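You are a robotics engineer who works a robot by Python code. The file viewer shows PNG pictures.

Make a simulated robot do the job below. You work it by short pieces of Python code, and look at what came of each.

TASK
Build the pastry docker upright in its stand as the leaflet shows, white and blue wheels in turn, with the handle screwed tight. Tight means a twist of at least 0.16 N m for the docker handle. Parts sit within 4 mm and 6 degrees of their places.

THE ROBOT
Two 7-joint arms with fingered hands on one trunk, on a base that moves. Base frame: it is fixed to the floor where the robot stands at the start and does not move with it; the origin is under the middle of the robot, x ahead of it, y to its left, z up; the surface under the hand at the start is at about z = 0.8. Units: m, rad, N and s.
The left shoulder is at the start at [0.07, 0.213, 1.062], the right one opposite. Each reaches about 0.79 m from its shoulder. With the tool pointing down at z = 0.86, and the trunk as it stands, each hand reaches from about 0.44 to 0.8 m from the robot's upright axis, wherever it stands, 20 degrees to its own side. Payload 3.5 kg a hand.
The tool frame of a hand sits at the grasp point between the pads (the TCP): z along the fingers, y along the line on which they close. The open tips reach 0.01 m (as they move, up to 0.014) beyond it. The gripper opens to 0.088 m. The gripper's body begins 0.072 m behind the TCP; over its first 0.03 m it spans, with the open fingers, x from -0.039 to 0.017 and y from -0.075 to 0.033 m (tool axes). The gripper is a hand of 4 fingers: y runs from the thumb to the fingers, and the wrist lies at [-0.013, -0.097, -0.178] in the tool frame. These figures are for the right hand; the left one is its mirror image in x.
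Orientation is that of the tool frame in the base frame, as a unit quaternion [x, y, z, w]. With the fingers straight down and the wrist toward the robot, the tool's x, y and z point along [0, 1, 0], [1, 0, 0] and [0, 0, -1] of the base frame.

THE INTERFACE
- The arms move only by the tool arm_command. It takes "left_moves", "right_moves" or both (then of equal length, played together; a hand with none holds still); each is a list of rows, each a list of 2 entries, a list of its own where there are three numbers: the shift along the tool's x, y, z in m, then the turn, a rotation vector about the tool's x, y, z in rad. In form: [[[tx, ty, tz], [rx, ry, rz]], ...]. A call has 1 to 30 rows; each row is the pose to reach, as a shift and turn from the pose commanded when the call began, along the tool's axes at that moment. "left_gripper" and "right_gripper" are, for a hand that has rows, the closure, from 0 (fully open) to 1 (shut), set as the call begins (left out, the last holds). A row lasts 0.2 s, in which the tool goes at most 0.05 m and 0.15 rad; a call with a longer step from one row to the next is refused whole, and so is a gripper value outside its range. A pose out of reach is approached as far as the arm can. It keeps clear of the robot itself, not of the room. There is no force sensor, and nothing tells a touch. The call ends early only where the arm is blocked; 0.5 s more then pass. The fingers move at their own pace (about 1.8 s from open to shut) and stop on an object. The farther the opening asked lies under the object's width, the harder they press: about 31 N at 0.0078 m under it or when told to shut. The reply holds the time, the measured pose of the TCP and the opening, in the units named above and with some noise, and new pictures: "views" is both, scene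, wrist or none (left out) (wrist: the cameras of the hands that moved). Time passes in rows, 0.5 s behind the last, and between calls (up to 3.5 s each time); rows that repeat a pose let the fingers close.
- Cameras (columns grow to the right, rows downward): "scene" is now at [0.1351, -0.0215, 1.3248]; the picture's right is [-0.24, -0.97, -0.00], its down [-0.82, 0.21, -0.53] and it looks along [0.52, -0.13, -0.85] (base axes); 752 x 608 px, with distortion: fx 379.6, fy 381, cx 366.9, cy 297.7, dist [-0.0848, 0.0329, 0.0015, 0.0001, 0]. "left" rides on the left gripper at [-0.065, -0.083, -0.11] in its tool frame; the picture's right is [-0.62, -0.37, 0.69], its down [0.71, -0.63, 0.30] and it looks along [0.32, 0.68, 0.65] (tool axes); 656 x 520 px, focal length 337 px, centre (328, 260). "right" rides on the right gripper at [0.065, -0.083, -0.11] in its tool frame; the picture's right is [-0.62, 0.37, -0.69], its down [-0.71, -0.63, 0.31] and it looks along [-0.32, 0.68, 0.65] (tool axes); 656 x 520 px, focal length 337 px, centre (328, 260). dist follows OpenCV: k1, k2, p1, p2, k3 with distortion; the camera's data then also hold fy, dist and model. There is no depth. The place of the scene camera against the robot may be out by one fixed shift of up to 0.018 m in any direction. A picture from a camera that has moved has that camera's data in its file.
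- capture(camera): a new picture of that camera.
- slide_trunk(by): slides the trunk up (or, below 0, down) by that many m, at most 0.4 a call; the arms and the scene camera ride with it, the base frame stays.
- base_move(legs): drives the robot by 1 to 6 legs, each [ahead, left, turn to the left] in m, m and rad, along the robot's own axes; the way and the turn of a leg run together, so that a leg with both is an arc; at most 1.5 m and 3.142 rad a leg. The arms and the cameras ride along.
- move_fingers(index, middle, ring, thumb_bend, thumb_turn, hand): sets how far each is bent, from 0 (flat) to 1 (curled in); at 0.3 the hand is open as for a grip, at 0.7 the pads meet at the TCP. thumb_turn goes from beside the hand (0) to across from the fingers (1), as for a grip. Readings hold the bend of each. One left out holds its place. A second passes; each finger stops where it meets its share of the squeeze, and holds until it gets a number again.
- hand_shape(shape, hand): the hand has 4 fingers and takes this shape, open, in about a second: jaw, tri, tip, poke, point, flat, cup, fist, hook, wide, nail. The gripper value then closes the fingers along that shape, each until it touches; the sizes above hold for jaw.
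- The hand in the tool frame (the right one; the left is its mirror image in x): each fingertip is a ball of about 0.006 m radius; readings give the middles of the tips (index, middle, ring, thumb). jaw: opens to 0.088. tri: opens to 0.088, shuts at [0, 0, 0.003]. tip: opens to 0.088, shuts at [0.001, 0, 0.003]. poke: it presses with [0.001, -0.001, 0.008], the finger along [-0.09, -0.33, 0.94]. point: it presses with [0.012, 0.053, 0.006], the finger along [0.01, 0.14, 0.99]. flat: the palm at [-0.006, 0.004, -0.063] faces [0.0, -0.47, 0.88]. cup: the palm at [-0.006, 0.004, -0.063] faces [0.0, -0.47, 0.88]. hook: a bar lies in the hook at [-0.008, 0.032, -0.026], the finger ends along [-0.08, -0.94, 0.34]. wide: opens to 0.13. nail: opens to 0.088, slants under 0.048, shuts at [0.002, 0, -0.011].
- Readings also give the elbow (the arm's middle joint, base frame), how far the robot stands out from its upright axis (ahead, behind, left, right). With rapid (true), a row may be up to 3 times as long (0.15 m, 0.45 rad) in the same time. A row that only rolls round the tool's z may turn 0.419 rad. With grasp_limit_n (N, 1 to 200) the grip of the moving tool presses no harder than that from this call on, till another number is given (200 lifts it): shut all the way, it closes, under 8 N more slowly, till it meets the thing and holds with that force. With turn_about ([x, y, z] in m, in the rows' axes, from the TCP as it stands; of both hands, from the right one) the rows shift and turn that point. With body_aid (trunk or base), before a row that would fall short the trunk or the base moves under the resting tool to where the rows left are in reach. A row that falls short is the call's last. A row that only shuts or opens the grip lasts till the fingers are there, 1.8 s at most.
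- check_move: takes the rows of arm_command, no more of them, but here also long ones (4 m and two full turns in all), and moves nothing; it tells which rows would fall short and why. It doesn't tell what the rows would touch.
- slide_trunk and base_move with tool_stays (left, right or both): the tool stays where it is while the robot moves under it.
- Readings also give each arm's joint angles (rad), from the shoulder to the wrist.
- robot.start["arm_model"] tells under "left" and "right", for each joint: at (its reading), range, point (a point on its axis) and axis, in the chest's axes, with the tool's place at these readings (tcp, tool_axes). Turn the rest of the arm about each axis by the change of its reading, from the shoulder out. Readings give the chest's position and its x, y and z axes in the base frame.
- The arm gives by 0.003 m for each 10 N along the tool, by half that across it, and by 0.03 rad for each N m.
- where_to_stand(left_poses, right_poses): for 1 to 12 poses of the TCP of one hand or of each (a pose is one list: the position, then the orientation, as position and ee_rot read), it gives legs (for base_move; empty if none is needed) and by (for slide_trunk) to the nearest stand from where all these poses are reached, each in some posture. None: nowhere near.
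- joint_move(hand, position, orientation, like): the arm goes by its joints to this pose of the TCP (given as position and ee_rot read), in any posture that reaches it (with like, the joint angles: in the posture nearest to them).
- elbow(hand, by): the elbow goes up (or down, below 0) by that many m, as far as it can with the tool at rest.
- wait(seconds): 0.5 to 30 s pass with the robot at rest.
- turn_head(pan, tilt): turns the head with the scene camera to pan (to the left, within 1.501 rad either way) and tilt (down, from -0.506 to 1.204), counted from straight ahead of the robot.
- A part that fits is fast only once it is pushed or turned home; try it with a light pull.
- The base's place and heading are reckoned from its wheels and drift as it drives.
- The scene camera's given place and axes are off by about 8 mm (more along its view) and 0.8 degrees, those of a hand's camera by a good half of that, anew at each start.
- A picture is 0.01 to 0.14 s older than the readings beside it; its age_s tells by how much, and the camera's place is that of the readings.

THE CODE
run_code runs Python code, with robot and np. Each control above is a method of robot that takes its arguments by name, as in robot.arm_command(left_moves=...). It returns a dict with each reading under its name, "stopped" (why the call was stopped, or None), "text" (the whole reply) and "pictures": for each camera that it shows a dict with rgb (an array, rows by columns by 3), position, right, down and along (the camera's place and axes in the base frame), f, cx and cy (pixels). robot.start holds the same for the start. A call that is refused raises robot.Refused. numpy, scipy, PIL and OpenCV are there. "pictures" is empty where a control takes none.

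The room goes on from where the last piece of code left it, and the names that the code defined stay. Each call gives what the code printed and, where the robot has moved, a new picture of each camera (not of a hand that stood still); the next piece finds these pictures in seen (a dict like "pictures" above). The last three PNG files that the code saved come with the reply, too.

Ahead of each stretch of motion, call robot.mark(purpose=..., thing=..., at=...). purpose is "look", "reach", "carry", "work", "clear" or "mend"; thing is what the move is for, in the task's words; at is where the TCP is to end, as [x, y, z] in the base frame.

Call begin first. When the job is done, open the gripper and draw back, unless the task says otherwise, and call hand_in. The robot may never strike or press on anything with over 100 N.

Request:
begin()

```text
The code runs in /workdir/runs/start0.
time_s: 0.0
left_position: [0.5007, 0.0367, 1.076]
left_ee_rot: [0.707, 0.707, -0.001, -0.001]
left_gripper_width: 0.0875
left_shape: jaw
left_bend: [0.3, 0.3, 0.3, 0.3, 0.97]
left_fingertips: [[-0.0045, 0.0493, 0.0015], [0.0089, 0.0502, 0.003], [0.0233, 0.0498, 0.0], [-0.0002, -0.0497, 0.0009]]
left_joint angles: [2.796, 0.073, 0.81, 1.728, 0.791, -0.469, 0.045]
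left_elbow: [0.1903, 0.2156, 1.3339]
right_position: [0.4145, -0.3799, 1.0458]
right_ee_rot: [0.708, 0.707, -0.001, -0.001]
right_gripper_width: 0.0876
right_shape: jaw
right_bend: [0.3, 0.3, 0.3, 0.3, 0.97]
right_fingertips: [[0.0048, 0.0486, 0.0017], [-0.0087, 0.0502, 0.0028], [-0.0223, 0.0498, 0.0004], [-0.0003, -0.049, 0.0012]]
right_joint angles: [2.789, -0.182, -1.127, 2.049, -1.026, -0.354, -0.267]
right_elbow: [0.1833, -0.1861, 1.3361]
trunk travel left (down, up): [-0.625, 0.215]
robot x, y, heading: [0.0031, -0.0024, 0.006]
stands out: [0.564, 0.265, 0.281, 0.437]
chest position: [0.0021, -0.0013, 1.0613]
chest axes: [[1.0, 0.0, -0.0024], [0.0, 1.0, 0.0008], [0.0024, -0.0008, 1.0]]
head pan, tilt: [-0.244, 1.007]
at 0 s; pictures: scene, right, left
```

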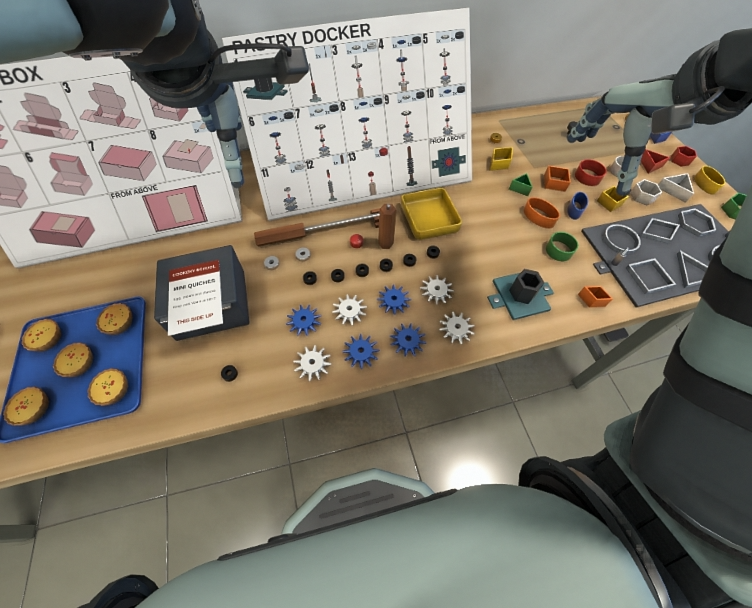

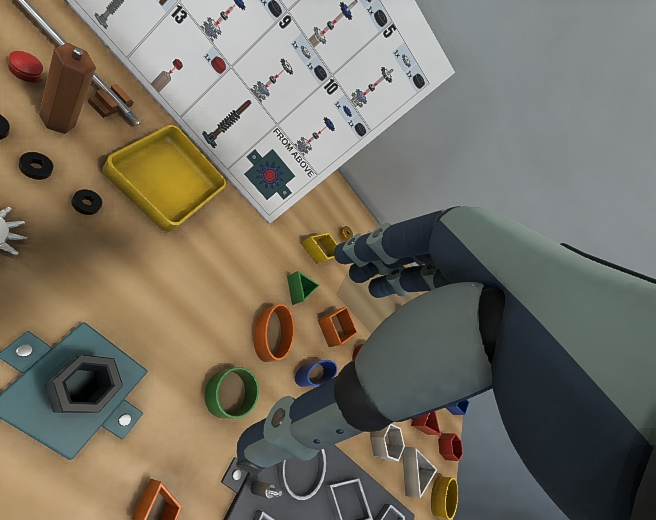

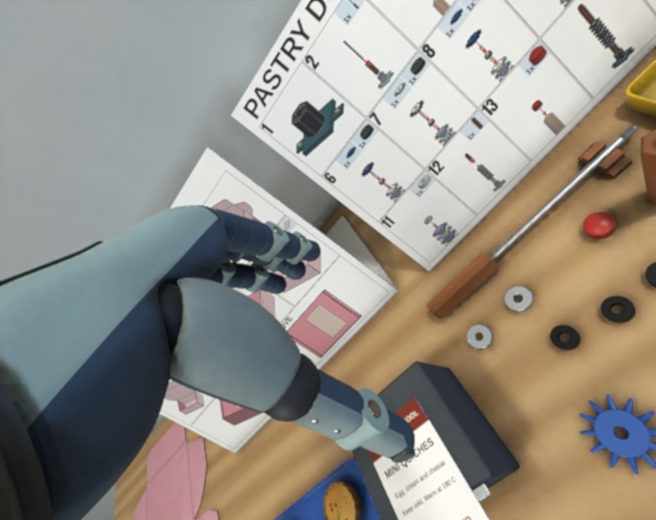

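```python
from PIL import Image
import cv2, os
print(robot.start.keys())
P = robot.start['pictures']
for k,v in P.items():
    print(k, {a:(b if a!='rgb' else b.shape) for a,b in v.items()})
print(robot.start['arm_model'])
def crop(img, box, s, name):
    im = Image.fromarray(np.asarray(img).astype(np.uint8)).crop(box)
    im = im.resize((int(im.width*s), int(im.height*s)), Image.BICUBIC)
    im.save(name)
crop(P['scene']['rgb'], (220,0,490,230), 4.5, 'a.png')
crop(P['scene']['rgb'], (200,180,620,400), 3.2, 'b.png')
crop(P['left']['rgb'], (220,0,656,280), 3, 'c.png')
```

```text
dict_keys(['stopped', 'text', 'time_s', 'left_position', 'left_ee_rot', 'left_gripper_width', 'left_shape', 'left_bend', 'left_fingertips', 'left_joint angles', 'left_elbow', 'right_position', 'right_ee_rot', 'right_gripper_width', 'right_shape', 'right_bend', 'right_fingertips', 'right_joint angles', 'right_elbow', 'trunk travel left (down, up)', 'robot x, y, heading', 'stands out', 'chest position', 'chest axes', 'head pan, tilt', 'pictures', 'arm_model'])
scene {'position': array([ 0.1351, -0.0215,  1.3248]), 'right': array([-2.428e-01, -9.701e-01, -1.000e-04]), 'down': array([-0.8213,  0.2056, -0.5321]), 'along': array([ 0.5162, -0.1291, -0.8467]), 'f': 379.6, 'cx': 366.9, 'cy': 297.7, 'fy': 381.0, 'dist': array([-0.0848,  0.0329,  0.0015,  0.0001,  0.    ]), 'model': 'radial', 'age_s': 0.032, 'rgb': (608, 752, 3)}
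right {'position': array([ 0.3326, -0.3149,  1.1571]), 'right': array([ 0.3696, -0.6202,  0.6919]), 'down': array([-0.631 , -0.7141, -0.3031]), 'along': array([ 0.6821, -0.3246, -0.6553]), 'f': 337.0, 'cx': 328.0, 'cy': 260.0, 'age_s': 0.019, 'rgb': (520, 656, 3)}
left {'position': array([ 0.4175, -0.0287,  1.1859]), 'right': array([-0.3701, -0.6192, -0.6925]), 'down': array([-0.6299,  0.7152, -0.3028]), 'along': array([ 0.6827,  0.3242, -0.6548]), 'f': 337.0, 'cx': 328.0, 'cy': 260.0, 'age_s': 0.028, 'rgb': (520, 656, 3)}
{'left': {'at': [2.79619, 0.0733, 0.81018, 1.72823, 0.79116, -0.46949, 0.0459], 'range': [[-1.15192, 2.96706], [-0.40143, 2.56563], [-2.56563, 2.56563], [0.03491, 2.51327], [-1.46608, 1.46608], [-2.00713, 2.00713], [-3.00197, 3.00197]], 'point': [[0.0674, 0.1462, 0.0002], [0.0674, 0.2137, 0.0002], [0.0971, 0.2202, 0.0833], [0.1857, 0.2146, 0.2721], [0.3327, 0.0527, 0.2257], [0.3977, 0.0512, 0.1941], [0.4309, 0.0512, 0.1503]], 'axis': [[0.0, -1.0, 0.0008], [-0.9418, 0.0003, 0.3363], [-0.3354, -0.074, -0.9392], [0.6652, 0.6873, -0.2917], [0.4359, -0.0403, 0.8991], [-0.0366, -0.999, -0.027], [-0.6048, 0.0007, 0.7964]], 'slides': [False, False, False, False, False, False, False], 'tcp': [0.4952, 0.0385, 0.0167], 'tool_axes': [[0.0001, 1.0, -0.0008], [1.0, -0.0001, 0.0037], [0.0037, -0.0008, -1.0]]}, 'right': {'at': [2.78886, -0.18204, -1.12748, 2.04832, -1.0259, -0.3543, -0.26738], 'range': [[-1.15192, 2.96706], [-0.40143, 2.56563], [-2.56563, 2.56563], [0.03491, 2.51327], [-1.46608, 1.46608], [-2.00713, 2.00713], [-3.00197, 3.00197]], 'point': [[0.0674, -0.1446, 0.0004], [0.0674, -0.2121, 0.0005], [0.0973, -0.196, 0.0822], [0.1803, -0.1841, 0.2732], [0.2511, -0.3846, 0.2044], [0.3113, -0.3913, 0.165], [0.3446, -0.3913, 0.1212]], 'axis': [[0.0, -1.0, 0.0008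], [0.9392, -0.0003, -0.3433], [0.3376, 0.1818, 0.9236], [0.8218, 0.4215, -0.3833], [-0.5108, 0.2469, -0.8235], [-0.21, -0.9647, -0.1589], [0.6048, -0.0004, -0.7964]], 'slides': [False, False, False, False, False, False, False], 'tcp': [0.4089, -0.3788, -0.0125], 'tool_axes': [[-0.0005, 1.0, -0.0009], [1.0, 0.0005, 0.0037], [0.0037, -0.0009, -1.0]]}}
at 0 s; pictures: a.png, b.png, c.png
```

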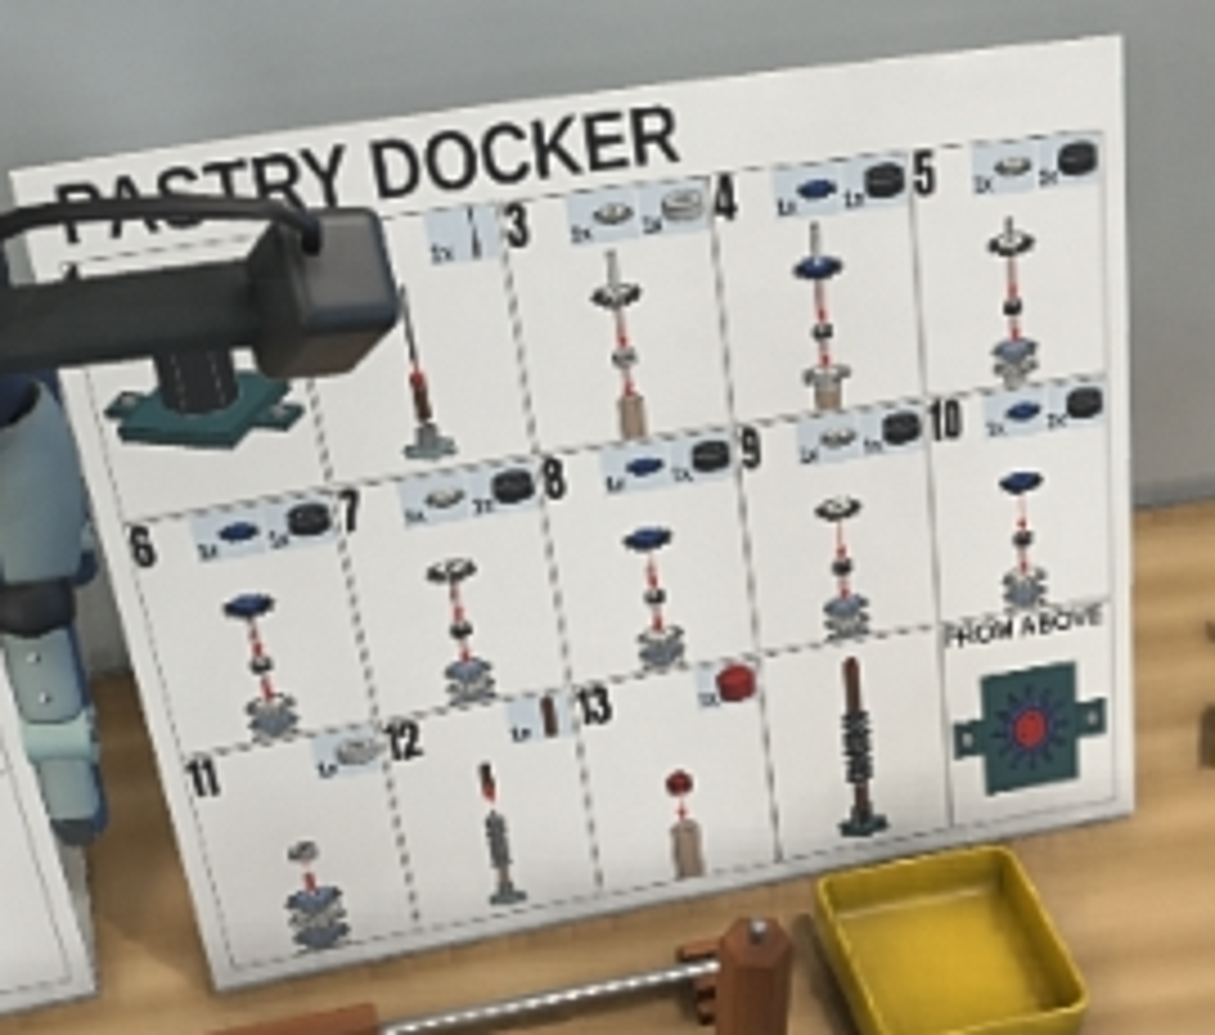

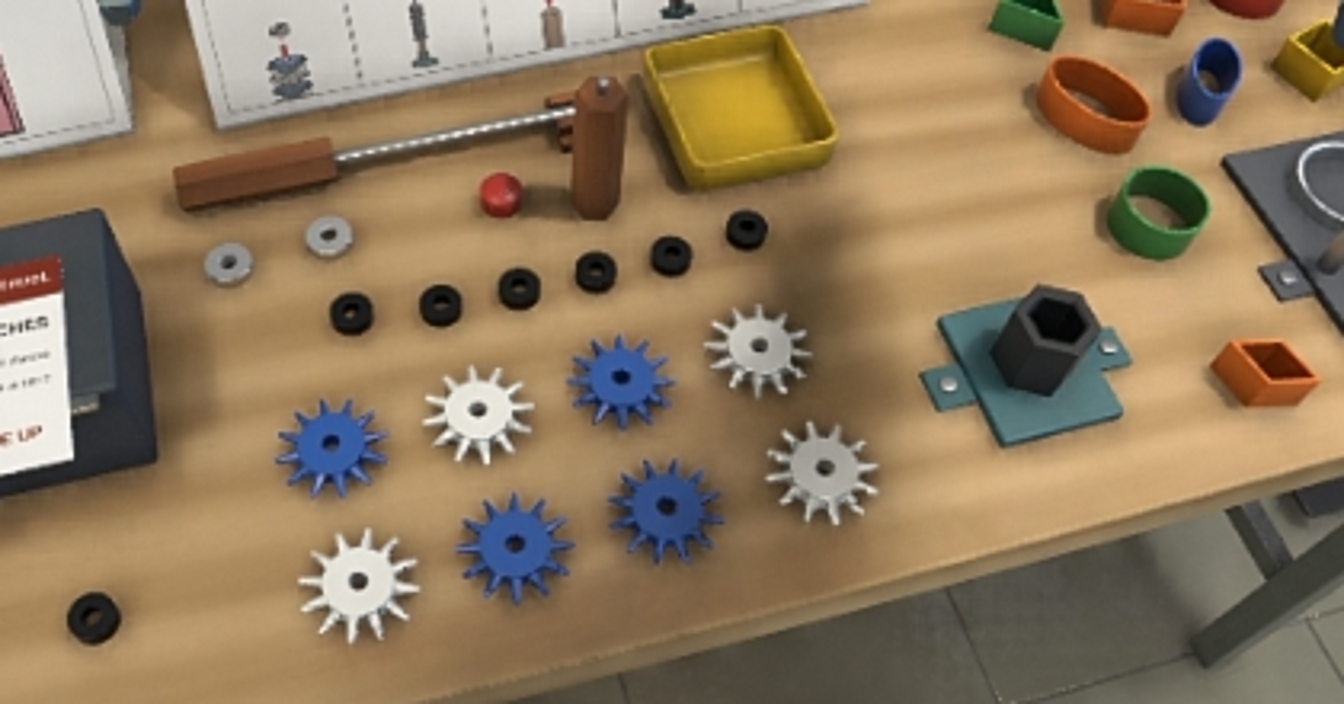

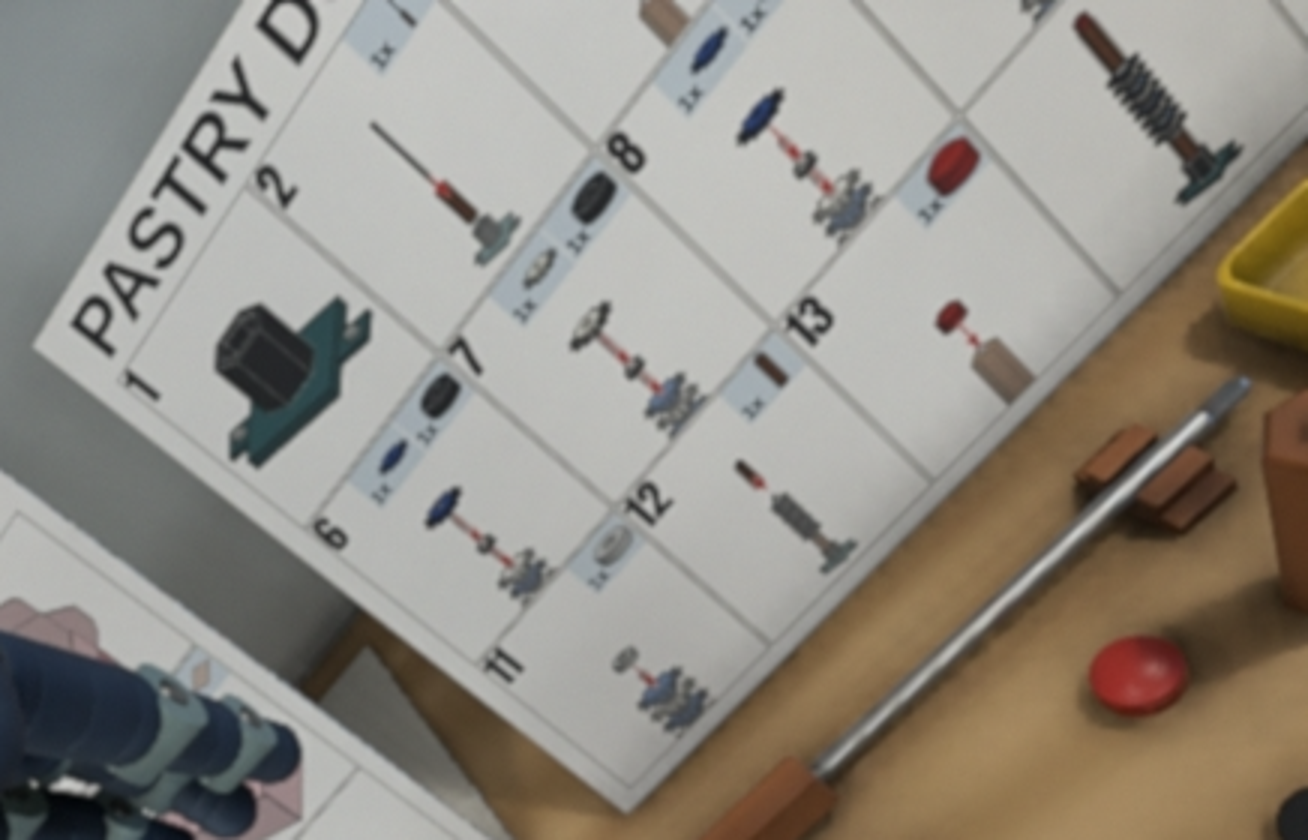

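```python
def cap(cam, n=1):
    ims=[]; 
    for i in range(n):
        r = robot.capture(camera=cam)
        p = r['pictures'][cam]
        ims.append(np.asarray(p['rgb']).astype(np.float32))
    q = dict(p); q['rgb'] = np.mean(ims,0); 
    return q
r = robot.capture(camera='scene'); print(r.keys()); print(r['text'])
S0 = cap('scene',6); R0 = cap('right',6); L0 = cap('left',6)
crop(R0['rgb'], (0,0,260,260), 5, 'a.png')
crop(R0['rgb'], (0,290,200,490), 6, 'b.png')
crop(L0['rgb'], (400,100,656,500), 3.5, 'c.png')
for q in (S0,R0,L0): print({a:b for a,b in q.items() if a!='rgb'})
```

```text
dict_keys(['stopped', 'text', 'taken', 'pictures'])
taken
{'position': array([ 0.1351, -0.0215,  1.3248]), 'right': array([-2.428e-01, -9.701e-01, -1.000e-04]), 'down': array([-0.8213,  0.2056, -0.5321]), 'along': array([ 0.5162, -0.1291, -0.8467]), 'f': 379.6, 'cx': 366.9, 'cy': 297.7, 'fy': 381.0, 'dist': array([-0.0848,  0.0329,  0.0015,  0.0001,  0.    ]), 'model': 'radial', 'age_s': 0.032}
{'position': array([ 0.3326, -0.3149,  1.1571]), 'right': array([ 0.3696, -0.6202,  0.6919]), 'down': array([-0.631 , -0.7141, -0.3031]), 'along': array([ 0.6821, -0.3246, -0.6553]), 'f': 337.0, 'cx': 328.0, 'cy': 260.0, 'age_s': 0.019}
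{'position': array([ 0.4175, -0.0287,  1.1859]), 'right': array([-0.3701, -0.6192, -0.6925]), 'down': array([-0.6299,  0.7152, -0.3028]), 'along': array([ 0.6827,  0.3242, -0.6548]), 'f': 337.0, 'cx': 328.0, 'cy': 260.0, 'age_s': 0.028}
at 0 s; pictures: a.png, b.png, c.png
```

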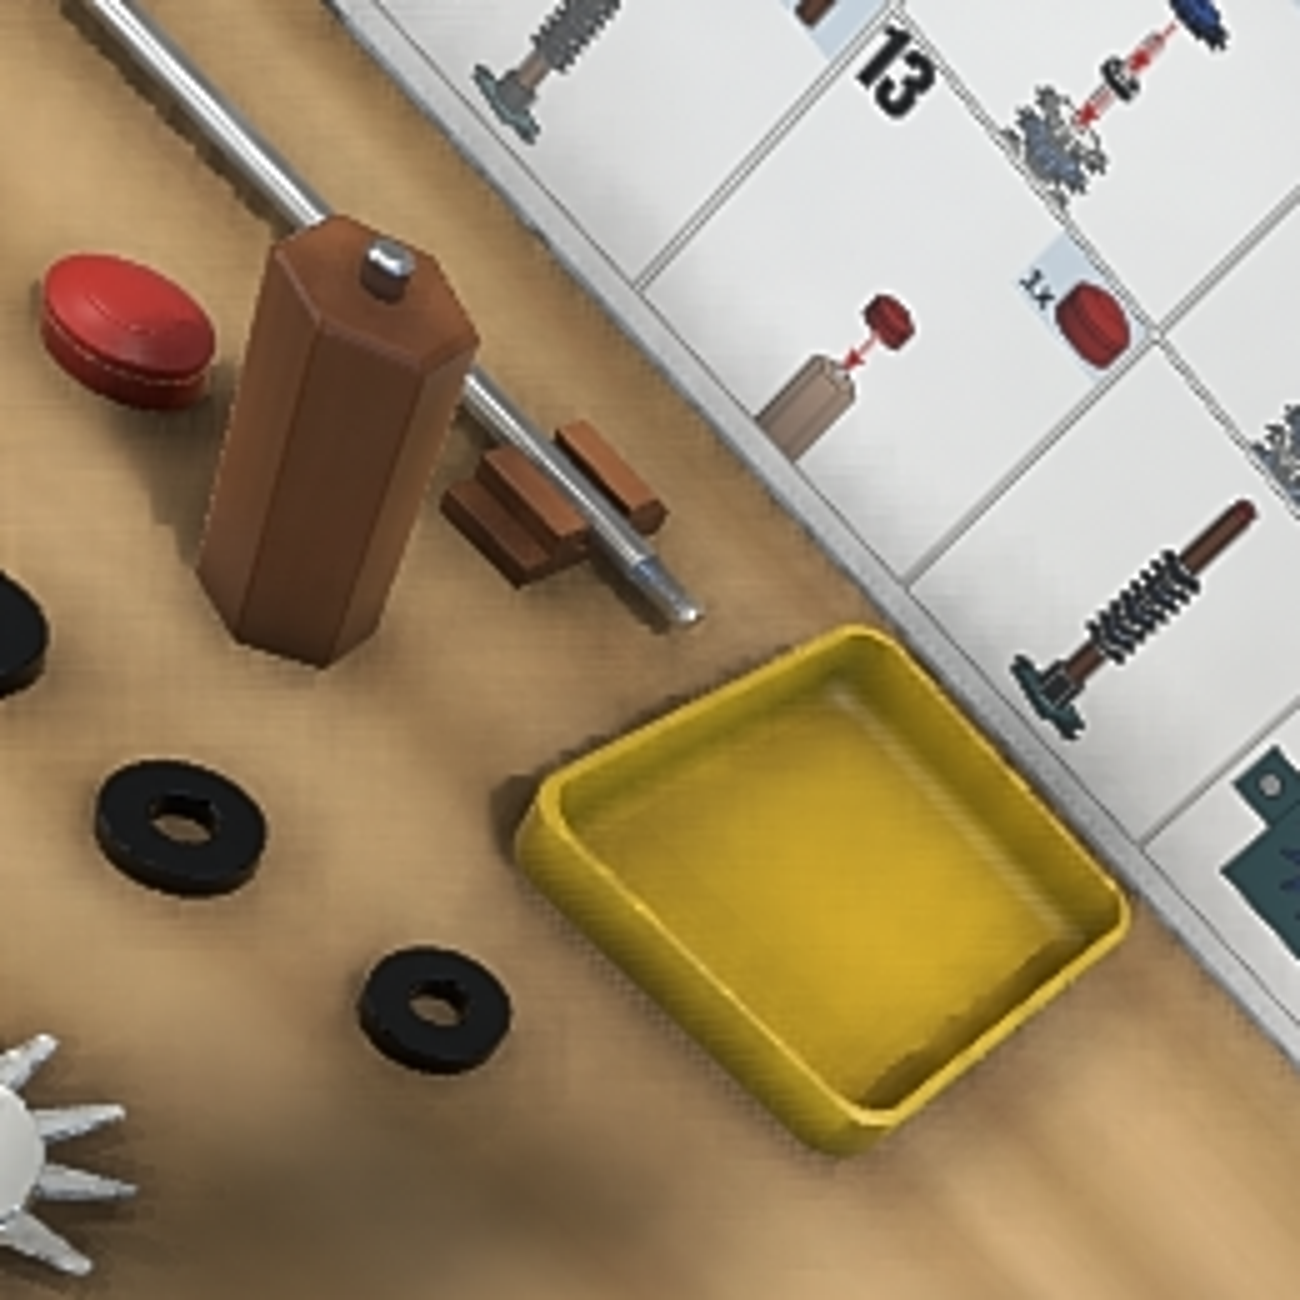

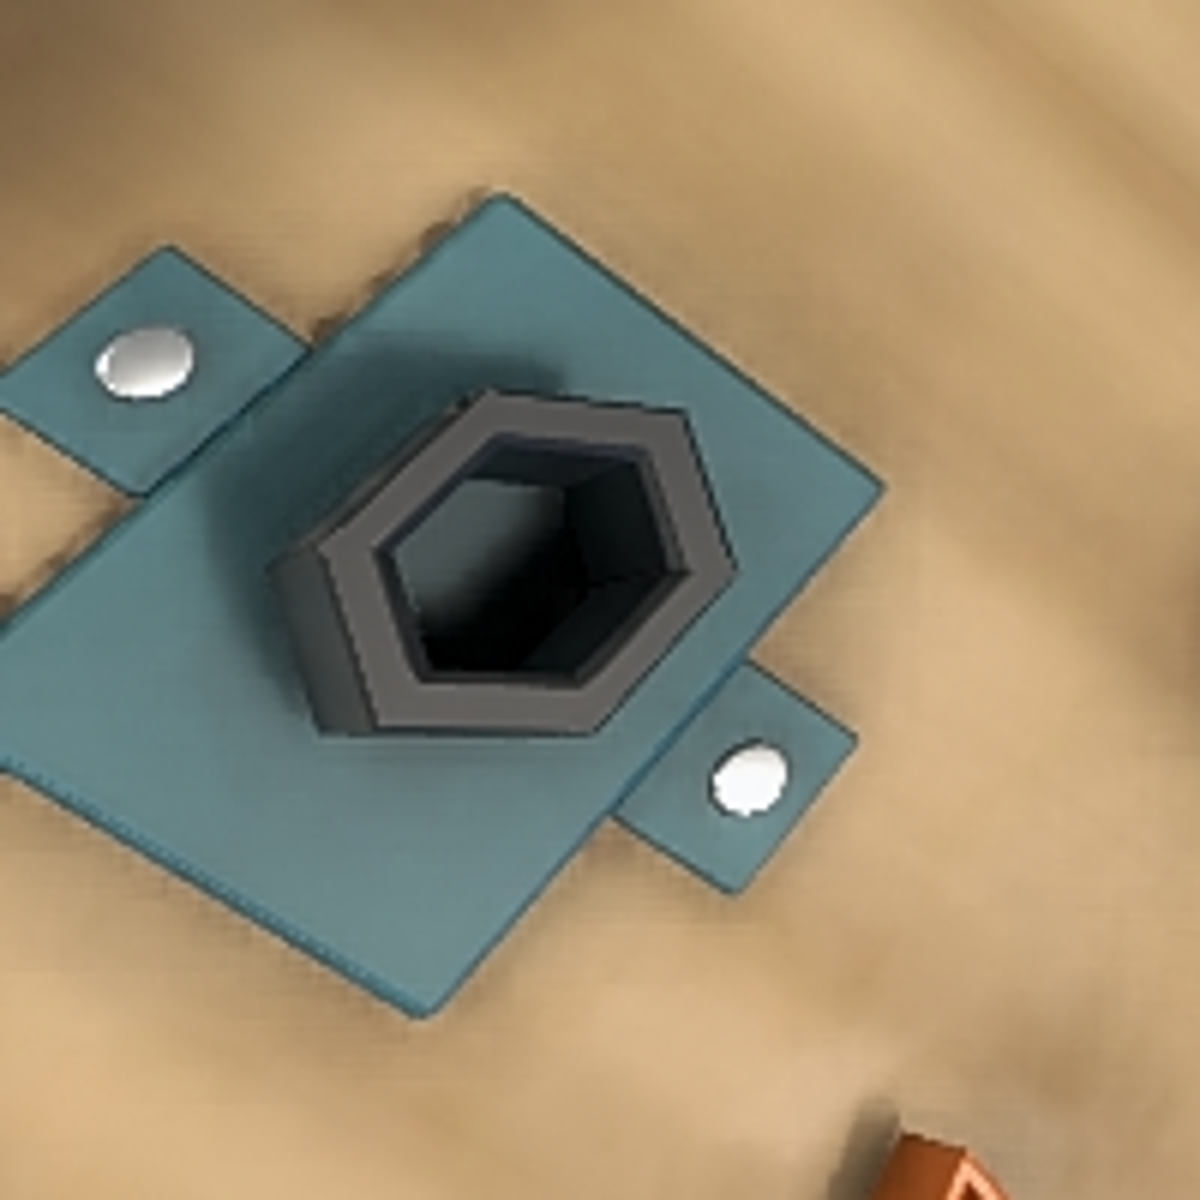

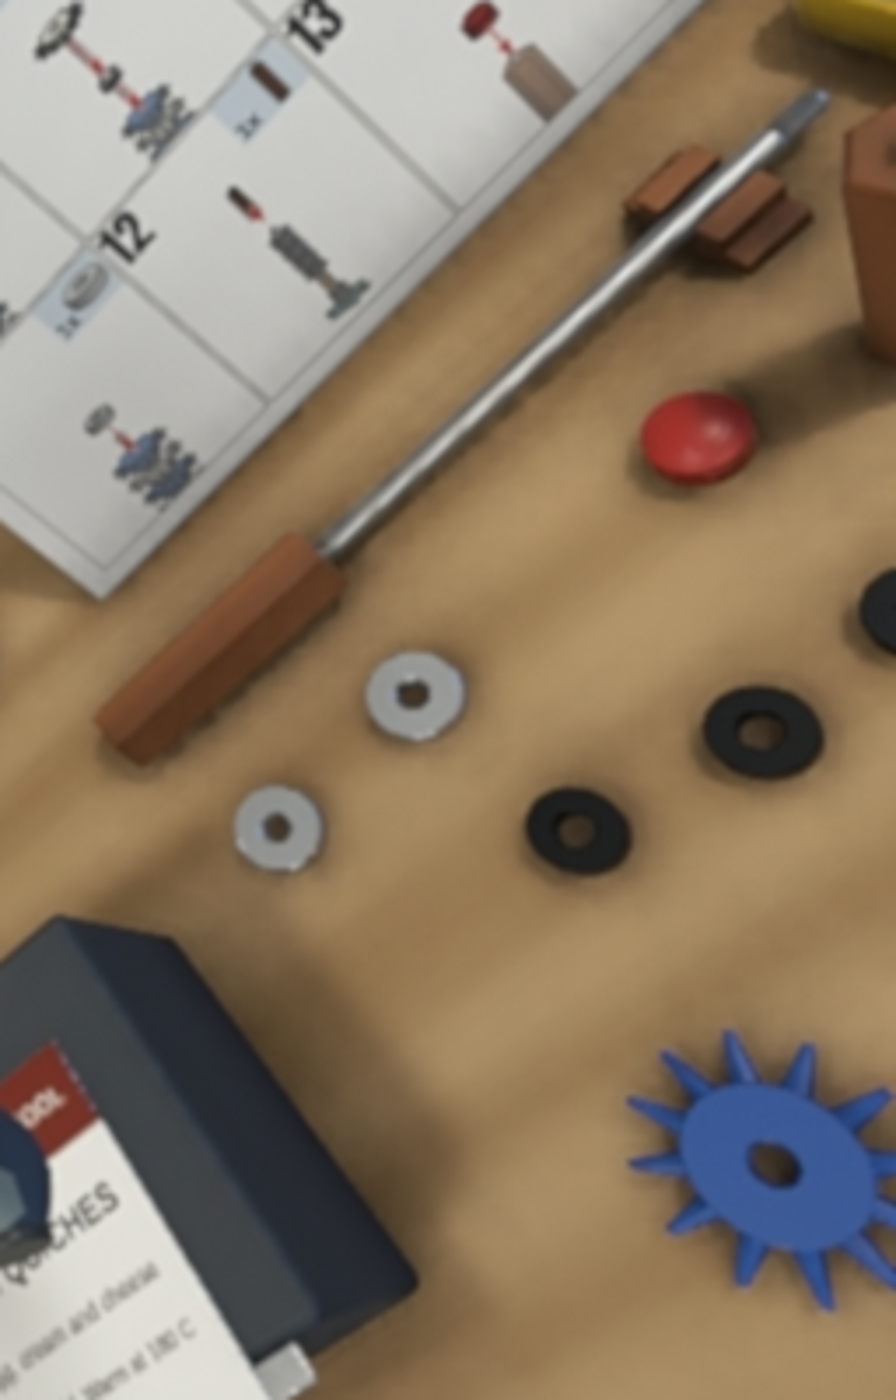

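```python
from scipy.spatial.transform import Rotation as Rot
from scipy.optimize import least_squares
np.set_printoptions(precision=4, suppress=True, linewidth=160)
def camR(c): 
    M = np.array([c['right'],c['down'],c['along']]).T
    U,_,Vt = np.linalg.svd(M); return U@Vt
def K(c): return np.array([[c['f'],0,c['cx']],[0,c.get('fy',c['f']),c['cy']],[0,0,1]],float)
def ray(c,uv):
    uv=np.array(uv,float).reshape(-1,1,2)
    d=c.get('dist',None)
    n=cv2.undistortPointsIter(uv,K(c),np.array(d if d is not None else np.zeros(5),float),None,None,(3,50,1e-9)).reshape(-1,2)
    v=np.c_[n,np.ones(len(n))]@camR(c).T
    v/=np.linalg.norm(v,axis=1)[:,None]
    return v[0] if len(v)==1 else v
def proj(c,X):
    X=np.atleast_2d(np.array(X,float)); Y=(X-c['position'])@camR(c)
    x=Y[:,0]/Y[:,2]; y=Y[:,1]/Y[:,2]
    d=c.get('dist',None)
    if d is not None:
        r2=x*x+y*y; k=1+d[0]*r2+d[1]*r2*r2+d[4]*r2**3
        x,y = x*k+2*d[2]*x*y+d[3]*(r2+2*x*x), y*k+d[2]*(r2+2*y*y)+2*d[3]*x*y
    o=np.c_[c['f']*x+c['cx'], c.get('fy',c['f'])*y+c['cy']]
    return o[0] if len(o)==1 else o
def onz(c,uv,z):
    v=np.atleast_2d(ray(c,uv)); t=(z-c['position'][2])/v[:,2]
    o=c['position']+v*t[:,None]
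    return o[0] if len(o)==1 else o
def tri(*obs):
    A=np.zeros((3,3)); b=np.zeros(3)
    for c,uv in obs:
        v=ray(c,uv); M=np.eye(3)-np.outer(v,v); A+=M; b+=M@c['position']
    X=np.linalg.solve(A,b)
    return X,[np.round(proj(c,X)-np.array(uv),1) for c,uv in obs]
from PIL import ImageDraw
def cropg(c, box, s, name, step=10, pts=None, gain=1.0, gamma=1.0, lines=None):
    a=np.clip(255*(np.asarray(c['rgb'],float)*gain/255)**gamma,0,255).astype(np.uint8)
    im=Image.fromarray(a).crop(box); im=im.resize((int(im.width*s),int(im.height*s)),Image.BICUBIC)
    d=ImageDraw.Draw(im)
    f=lambda u,v:((u-box[0]+0.5)*s,(v-box[1]+0.5)*s)
    if step:
        for u in range((box[0]//step+1)*step,box[2],step):
            x=f(u,0)[0]; d.line([(x,0),(x,8)],fill=(255,255,0)); d.text((x+2,8),str(u),fill=(255,255,0))
        for v in range((box[1]//step+1)*step,box[3],step):
            y=f(0,v)[1]; d.line([(0,y),(8,y)],fill=(255,255,0)); d.text((10,y-5),str(v),fill=(255,255,0))
    if pts is not None:
        for p in np.atleast_2d(pts):
            x,y=f(*p); d.ellipse([x-1.5,y-1.5,x+1.5,y+1.5],fill=(0,255,0))
    if lines is not None:
        for L in lines:
            d.line([f(*p) for p in L],fill=(255,0,255))
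    if name: im.save(name)
    return im
cropg(S0,(245,190,365,300),10,'a.png')
cropg(S0,(345,180,475,290),10,'b.png')
cropg(S0,(480,255,570,330),12,'c.png')
```

```text
at 0 s; pictures: a.png, b.png, c.png
```

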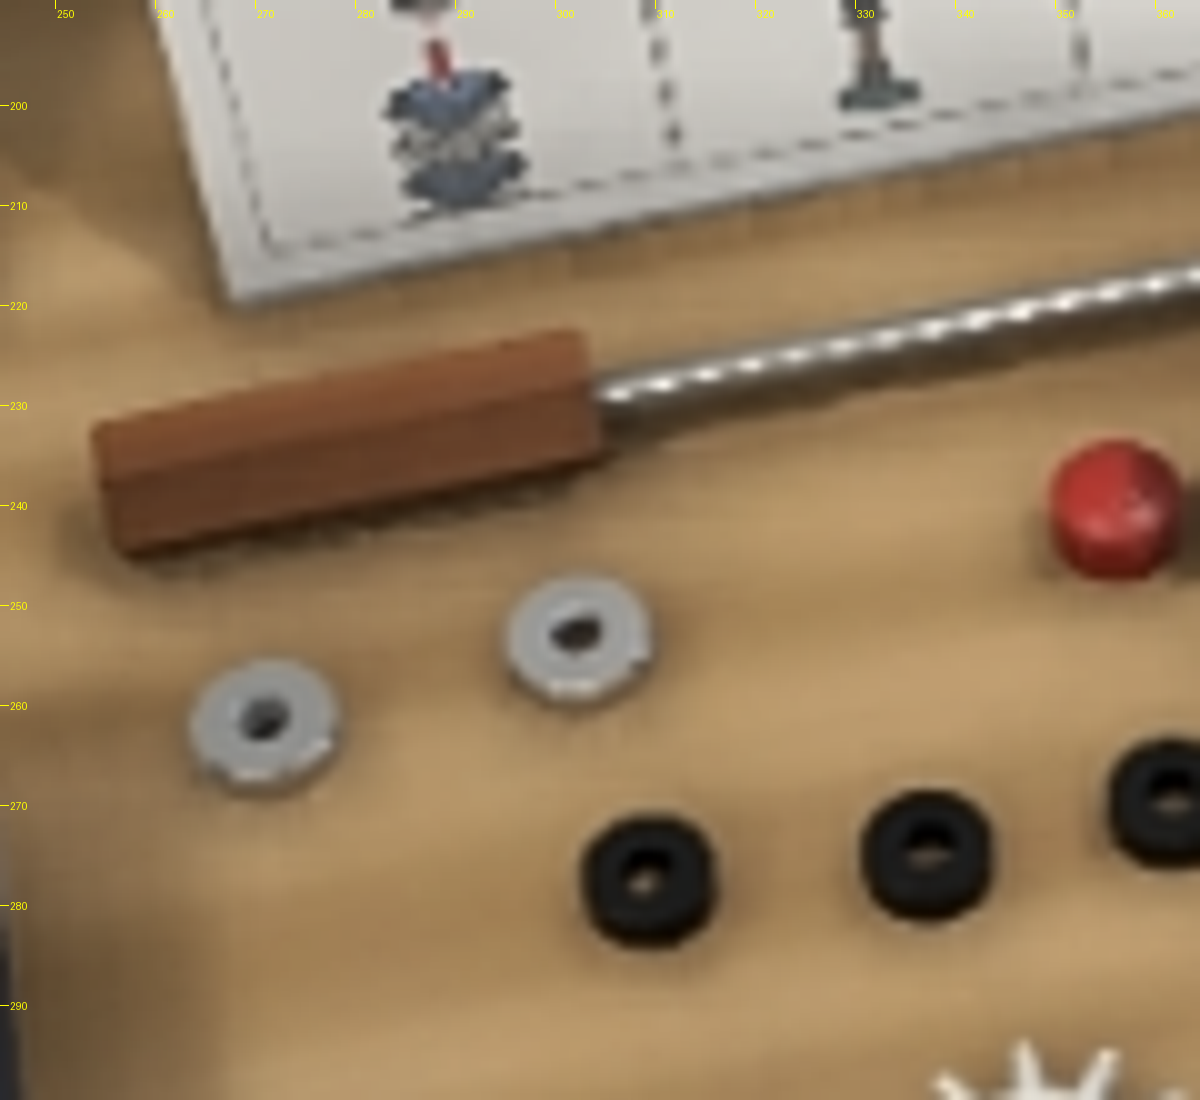

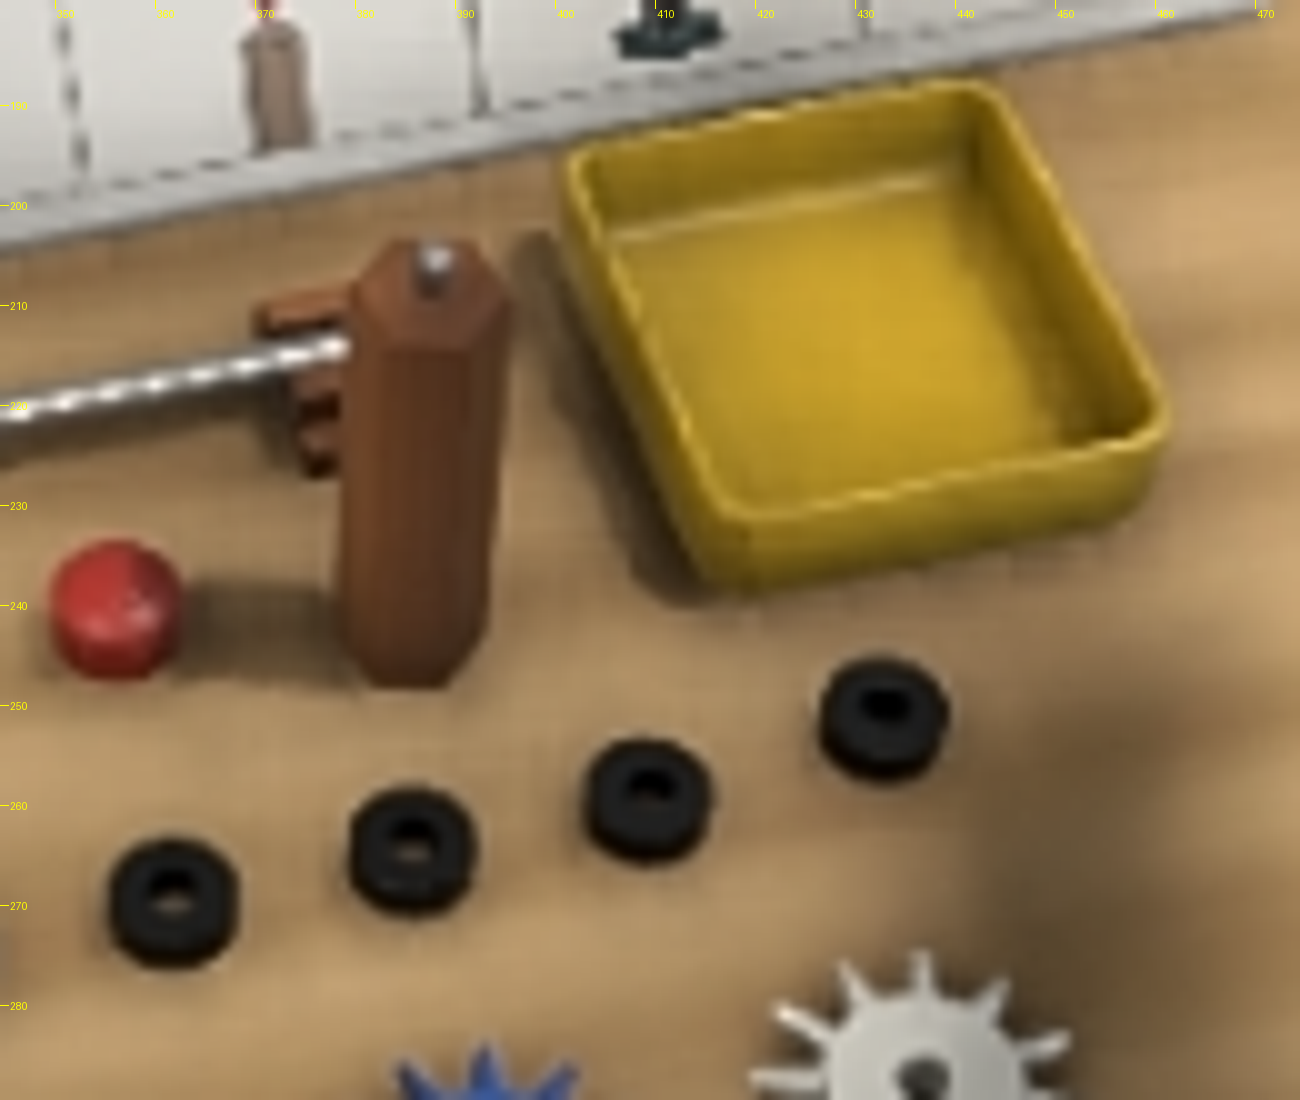

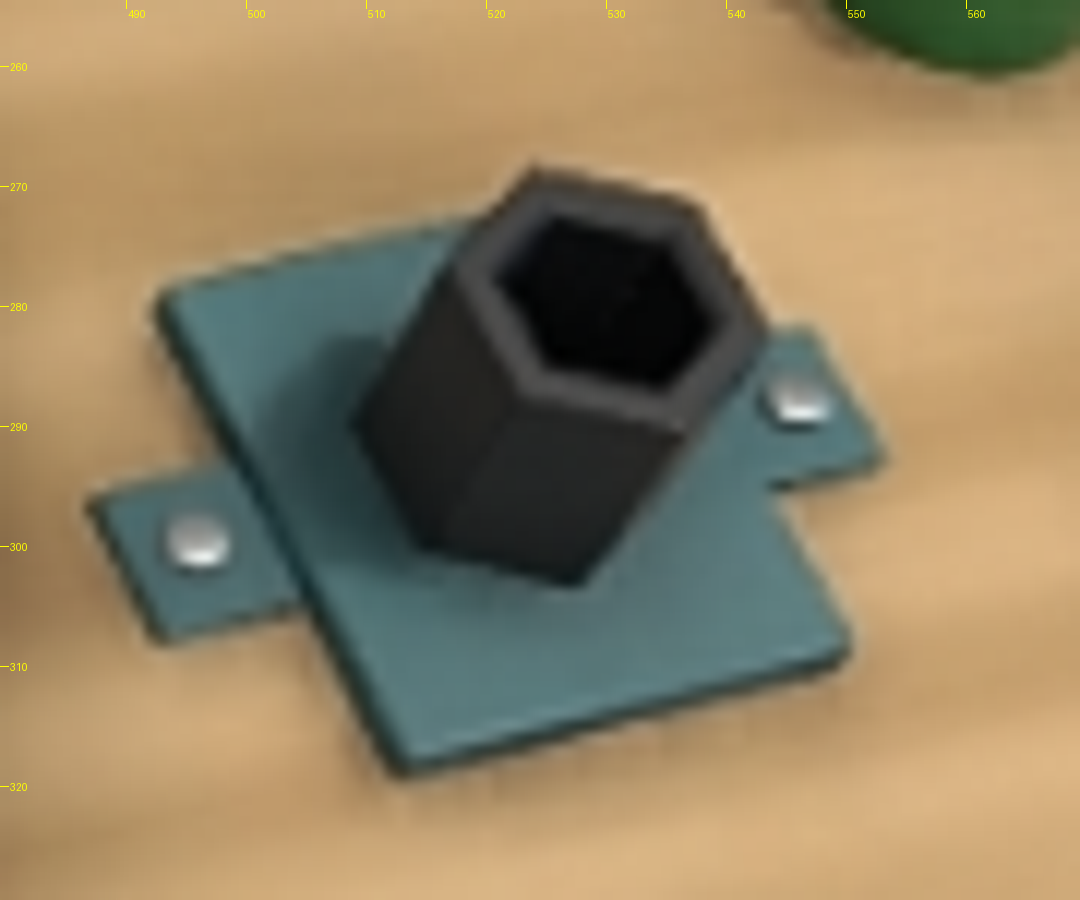

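```python
def U(box,s): return lambda x,y:(box[0]+x/s-0.5, box[1]+y/s-0.5)
sa=U((245,190),10); sb=U((345,180),10); sc=U((480,255),12)
ra=U((0,0),5); rb=U((0,290),6); lc=U((400,100),3.5)
F={}
F['screwL']=[(S0,sc(198,538)),(R0,rb(145,362))]
F['screwR']=[(S0,sc(798,398)),(R0,rb(750,778))]
F['plateFL']=[(S0,sc(163,293)),(R0,rb(500,192))]
F['plateNR']=[(S0,sc(851,645)),(R0,rb(425,1012))]
F['h1']=[(S0,sc(535,166)),(R0,rb(686,410))]
F['h2']=[(S0,sc(697,201)),(R0,rb(738,568))]
F['h3']=[(S0,sc(768,333)),(R0,rb(596,733))]
F['h4']=[(S0,sc(682,430)),(R0,rb(376,726))]
F['h5']=[(S0,sc(520,392)),(R0,rb(318,550))]
F['h6']=[(S0,sc(455,262)),(R0,rb(490,390))]
F['peg']=[(S0,sb(436,258)),(R0,ra(388,258))]
F['cap']=[(S0,sb(116,608)),(R0,ra(128,330)),(L0,lc(698,437))]
F['sp5']=[(S0,sb(648,800)),(R0,ra(180,828))]
F['sp6']=[(S0,sb(884,718)),(R0,ra(435,1010))]
F['sp1']=[(S0,sa(649,881)),(L0,lc(578,831))]
F['sp2']=[(S0,sa(928,855)),(L0,lc(763,732))]
F['wa1']=[(S0,sa(265,724)),(L0,lc(278,828))]
F['wa2']=[(S0,sa(579,637)),(L0,lc(415,695))]
F['tip']=[(R0,ra(692,614)),(L0,lc(823,96))]
F['leafL']=[(S0,sa(233,303)),(L0,lc(103,598))]
F['leafR']=[(S0,(471,180.5)),(R0,(270,222))]
F['axA']=[(S0,sa(90,428)),(L0,lc(96,720))]
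F['axB']=[(S0,sa(582,328)),(L0,lc(290,533))]
F['bw1']=[(S0,(303,318)),(L0,lc(774,1165))]
for k,o in F.items():
    X,e=tri(*o); print(k,X,e)
```

```text
screwL [ 0.3837 -0.2996  0.8197] [array([3.9, 3.1]), array([  3.5, -10.6])]
screwR [ 0.3832 -0.3888  0.8231] [array([4.7, 2.5]), array([  1.1, -10.8])]
plateFL [ 0.4227 -0.3123  0.8168] [array([3.3, 3.1]), array([ 3. , -8.7])]
plateNR [ 0.3457 -0.3753  0.826 ] [array([5. , 2.4]), array([  1.2, -12.5])]
h1 [ 0.4059 -0.3457  0.8578] [array([4. , 3.1]), array([  2.5, -10.4])]
h2 [ 0.3949 -0.363   0.86  ] [array([4.3, 2.8]), array([  1.9, -10.8])]
h3 [ 0.3736 -0.3626  0.8607] [array([5. , 2.8]), array([  1.8, -12.8])]
h4 [ 0.3631 -0.3443  0.8609] [array([4.9, 2.9]), array([  2.5, -13.1])]
h5 [ 0.3734 -0.327   0.8599] [array([4.6, 3.1]), array([  3.1, -12.6])]
h6 [ 0.3949 -0.3281  0.8581] [array([3.8, 2.9]), array([  2.8, -10.1])]
peg [ 0.5477 -0.1602  0.8985] [array([0.8, 2.5]), array([ 3.3, -3.8])]
cap [ 0.562  -0.1095  0.8111] [array([0.4, 3. ]), array([ 2.6, -4.1]), array([ 0.6, -1.8])]
sp5 [ 0.4979 -0.1896  0.8116] [array([1.8, 3.1]), array([ 3.8, -5.7])]
sp6 [ 0.5054 -0.2352  0.8107] [array([1.9, 3.2]), array([ 3.6, -5.9])]
sp1 [ 0.501  -0.015   0.8231] [array([-1.3,  0.1]), array([ 2.1, -1.3])]
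sp2 [ 0.4942 -0.0599  0.8236] [array([-1.2,  0.3]), array([ 2.1, -1.6])]
wa1 [0.5483 0.0422 0.824 ] [array([-1.2, -0.1]), array([ 1.9, -0.9])]
wa2 [ 0.5518 -0.0119  0.8254] [array([-1.1,  0.1]), array([ 1.6, -1.1])]
tip [ 0.6079 -0.196   0.8113] [array([ 0.7, -0.2]), array([0.4, 0.6])]
leafL [0.6482 0.0373 0.8214] [array([-0.7, -0.1]), array([ 0.9, -0.5])]
leafR [ 0.6792 -0.3823  0.7927] [array([0.7, 2.5]), array([ 2.3, -2.8])]
axA [0.6046 0.0615 0.8417] [array([-0.6, -0.1]), array([ 0.9, -0.4])]
axB [ 0.606  -0.0226  0.8415] [array([-1.3,  0.1]), array([ 1.7, -1.3])]
bw1 [0.4272 0.0072 0.8277] [array([-1.9,  0.1]), array([ 3.7, -1.7])]
at 0 s; pictures: none, as the robot has not moved
```

```python
AM=robot.start['arm_model']
def fk_chest(hand,q,full=False):
    m=AM[hand]; R=np.eye(3); t=np.zeros(3); pts=[]; axs=[]
    for i in range(7):
        a=np.array(m['axis'][i]); a=a/np.linalg.norm(a); p=np.array(m['point'][i])
        pts.append(R@p+t); axs.append(R@a)
        Ri=Rot.from_rotvec(a*(q[i]-m['at'][i])).as_matrix()
        t=R@(p-Ri@p)+t; R=R@Ri
    P=R@np.array(m['tcp'])+t; Rt=R@np.array(m['tool_axes']).T
    return (P,Rt,np.array(pts),np.array(axs)) if full else (P,Rt)
def ik(hand,P,Rt,q0,chest,iters=100,margin=0.05):
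    lo,hi=np.array(AM[hand]['range']).T; lo=lo+margin; hi=hi-margin
    q=np.clip(np.array(q0,float),lo,hi); Pc=np.array(P)-chest
    for it in range(iters):
        p,R,pts,axs=fk_chest(hand,q,True)
        e=np.r_[Pc-p,0.25*Rot.from_matrix(Rt@R.T).as_rotvec()]
        if np.linalg.norm(e)<2e-4: break
        J=np.r_[np.cross(axs,p-pts).T,0.25*axs.T]
        free=np.ones(7,bool)
        for k in range(3):
            Jf=J*free; dq=Jf.T@np.linalg.solve(Jf@Jf.T+1e-4*np.eye(6),e)
            bad=((q<=lo+1e-9)&(dq<0))|((q>=hi-1e-9)&(dq>0))
            if not bad.any(): break
            free&=~bad
        s=min(1,0.3/np.abs(dq).max()); q=np.clip(q+s*dq,lo,hi)
    return q,np.linalg.norm(e)
RD=np.array([[0,1,0],[1,0,0],[0,0,-1]],float).T
def Rz(a): return Rot.from_euler('z',a,degrees=True).as_matrix()
def Rx(a): return Rot.from_euler('x',a,degrees=True).as_matrix()
def Ry(a): return Rot.from_euler('y',a,degrees=True).as_matrix()
for h in ('left','right'):
    p,R,pts,axs=fk_chest(h,AM[h]['at'],True)
    print(h,(pts-p)@R, axs@R)
    p,R,pts,axs=fk_chest(h,np.zeros(7),True); print('zero',pts,axs)
# rough BA
def adj(c,d):
    q=dict(c); R=camR(c)@Rot.from_rotvec(d[3:]).as_matrix()
    q['position']=np.array(c['position'])+camR(c)@d[:3]; q['right'],q['down'],q['along']=R.T
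    return q
names=list(F); X0=np.array([tri(*F[k])[0] for k in names])
def res(x):
    cs={id(S0):adj(S0,x[0:6]),id(R0):adj(R0,x[6:12]),id(L0):adj(L0,x[12:18])}
    X=x[19:].reshape(-1,3); r=[]; zt=x[18]
    for k,Xi in zip(names,X):
        for c,uv in F[k]: r+=list((proj(cs[id(c)],Xi)-uv)/0.5)
    g=lambda k:X[names.index(k)]
    r+=list(x[0:3]/0.011)+list(x[3:6]/0.01)+list(x[6:9]/0.003)+list(x[9:12]/0.006)+list(x[12:15]/0.003)+list(x[15:18]/0.006)
    for k in ('sp1','sp2','sp5','sp6'): r.append((g(k)[2]-zt-0.0045)/0.001)
    for k in ('wa1','wa2'): r.append((g(k)[2]-zt-0.003)/0.0015)
    for k in ('leafL','leafR'): r.append((g(k)[2]-zt-0.001)/0.002)
    for k in ('h2','h3','h4','h5','h6'): r.append((g(k)[2]-g('h1')[2])/0.0005)
    r.append((g('screwL')[2]-g('screwR')[2])/0.0005); r.append((g('plateFL')[2]-g('plateNR')[2])/0.0005)
    return np.array(r)
sol=least_squares(res,np.r_[np.zeros(18),0.8,X0.ravel()],x_scale=0.01)
x=sol.x; print(x[:18].reshape(3,6),x[18],sol.cost)
for k,Xi in zip(names,x[19:].reshape(-1,3)): print(k,Xi)
S0a,R0a,L0a=adj(S0,x[:6]),adj(R0,x[6:12]),adj(L0,x[12:18])
```

```text
left [[ 0.1077 -0.4279  0.0148]
 [ 0.1752 -0.4279  0.0148]
 [ 0.1816 -0.3979 -0.0682]
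 [ 0.1759 -0.3086 -0.2567]
 [ 0.014  -0.1617 -0.2096]
 [ 0.0125 -0.0968 -0.1778]
 [ 0.0126 -0.0638 -0.1338]] [[-1.      0.0001  0.    ]
 [-0.0001 -0.9405 -0.3398]
 [-0.0733 -0.3389  0.938 ]
 [ 0.6876  0.6641  0.2936]
 [-0.041   0.4392 -0.8974]
 [-0.9989 -0.0366  0.0277]
 [ 0.     -0.6018 -0.7986]]
zero [[ 0.0674  0.1462  0.0002]
 [ 0.0674  0.2137  0.0001]
 [ 0.0676  0.2136 -0.0884]
 [ 0.0392  0.2134 -0.2951]
 [ 0.0686  0.2133 -0.5167]
 [ 0.0687  0.2133 -0.589 ]
 [ 0.0688  0.2133 -0.6439]] [[ 0.     -1.      0.0008]
 [ 1.      0.      0.0024]
 [-0.0024  0.0008  1.    ]
 [ 0.      1.     -0.0008]
 [ 1.     -0.      0.0023]
 [-0.     -1.      0.0009]
 [-0.0024  0.0009  1.    ]]
right [[ 0.2344 -0.3413 -0.0144]
 [ 0.1669 -0.3414 -0.0144]
 [ 0.1829 -0.3112 -0.096 ]
 [ 0.1946 -0.2274 -0.2867]
 [-0.0059 -0.157  -0.2175]
 [-0.0126 -0.0969 -0.1778]
 [-0.0126 -0.0638 -0.1339]] [[-1.     -0.0005  0.0001]
 [-0.0005  0.938   0.3468]
 [ 0.1808  0.3411 -0.9225]
 [ 0.4214  0.8206  0.386 ]
 [ 0.2479 -0.5137  0.8214]
 [-0.9645 -0.2111  0.159 ]
 [ 0.      0.6018  0.7986]]
zero [[ 0.0674 -0.1446  0.0004]
 [ 0.0674 -0.2121  0.0004]
 [ 0.0676 -0.2122 -0.0881]
 [ 0.0392 -0.2123 -0.2947]
 [ 0.0687 -0.2125 -0.5162]
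 [ 0.0688 -0.2126 -0.5885]
 [ 0.069  -0.2126 -0.6435]] [[ 0.     -1.      0.0008]
 [-1.     -0.     -0.0023]
 [ 0.0023 -0.0008 -1.    ]
 [-0.0001  1.     -0.0008]
 [-1.     -0.0001 -0.0023]
 [ 0.0002 -1.      0.0008]
 [ 0.0024 -0.0007 -1.    ]]
[[-0.0017  0.0061 -0.0167 -0.006   0.0036  0.0072]
 [-0.0009 -0.0017  0.0023  0.0009  0.0008  0.0024]
 [ 0.0008 -0.0004 -0.0019 -0.0013  0.0005 -0.0023]] 0.802249614302219 7.593138091381929
screwL [ 0.3813 -0.302   0.8101]
screwR [ 0.3811 -0.3951  0.8101]
plateFL [ 0.4203 -0.3145  0.8103]
plateNR [ 0.3427 -0.3819  0.8104]
h1 [ 0.4034 -0.349   0.8508]
h2 [ 0.3928 -0.3673  0.8509]
h3 [ 0.3709 -0.3675  0.8508]
h4 [ 0.3602 -0.3486  0.8508]
h5 [ 0.3706 -0.3305  0.8508]
h6 [ 0.3926 -0.3309  0.8508]
peg [ 0.5458 -0.161   0.8973]
cap [ 0.5611 -0.1101  0.8084]
sp5 [ 0.4966 -0.1898  0.8068]
sp6 [ 0.5031 -0.2361  0.8069]
sp1 [ 0.5036 -0.0138  0.8065]
sp2 [ 0.4965 -0.061   0.8066]
wa1 [0.5541 0.0465 0.8054]
wa2 [ 0.5582 -0.0106  0.8057]
tip [ 0.6061 -0.1965  0.8153]
leafL [0.659  0.0408 0.8029]
leafR [ 0.6637 -0.3793  0.8035]
axA [0.6135 0.0664 0.8239]
axB [ 0.6149 -0.0217  0.8236]
bw1 [0.4264 0.01   0.8103]
at 0 s; pictures: none, as the robot has not moved
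```

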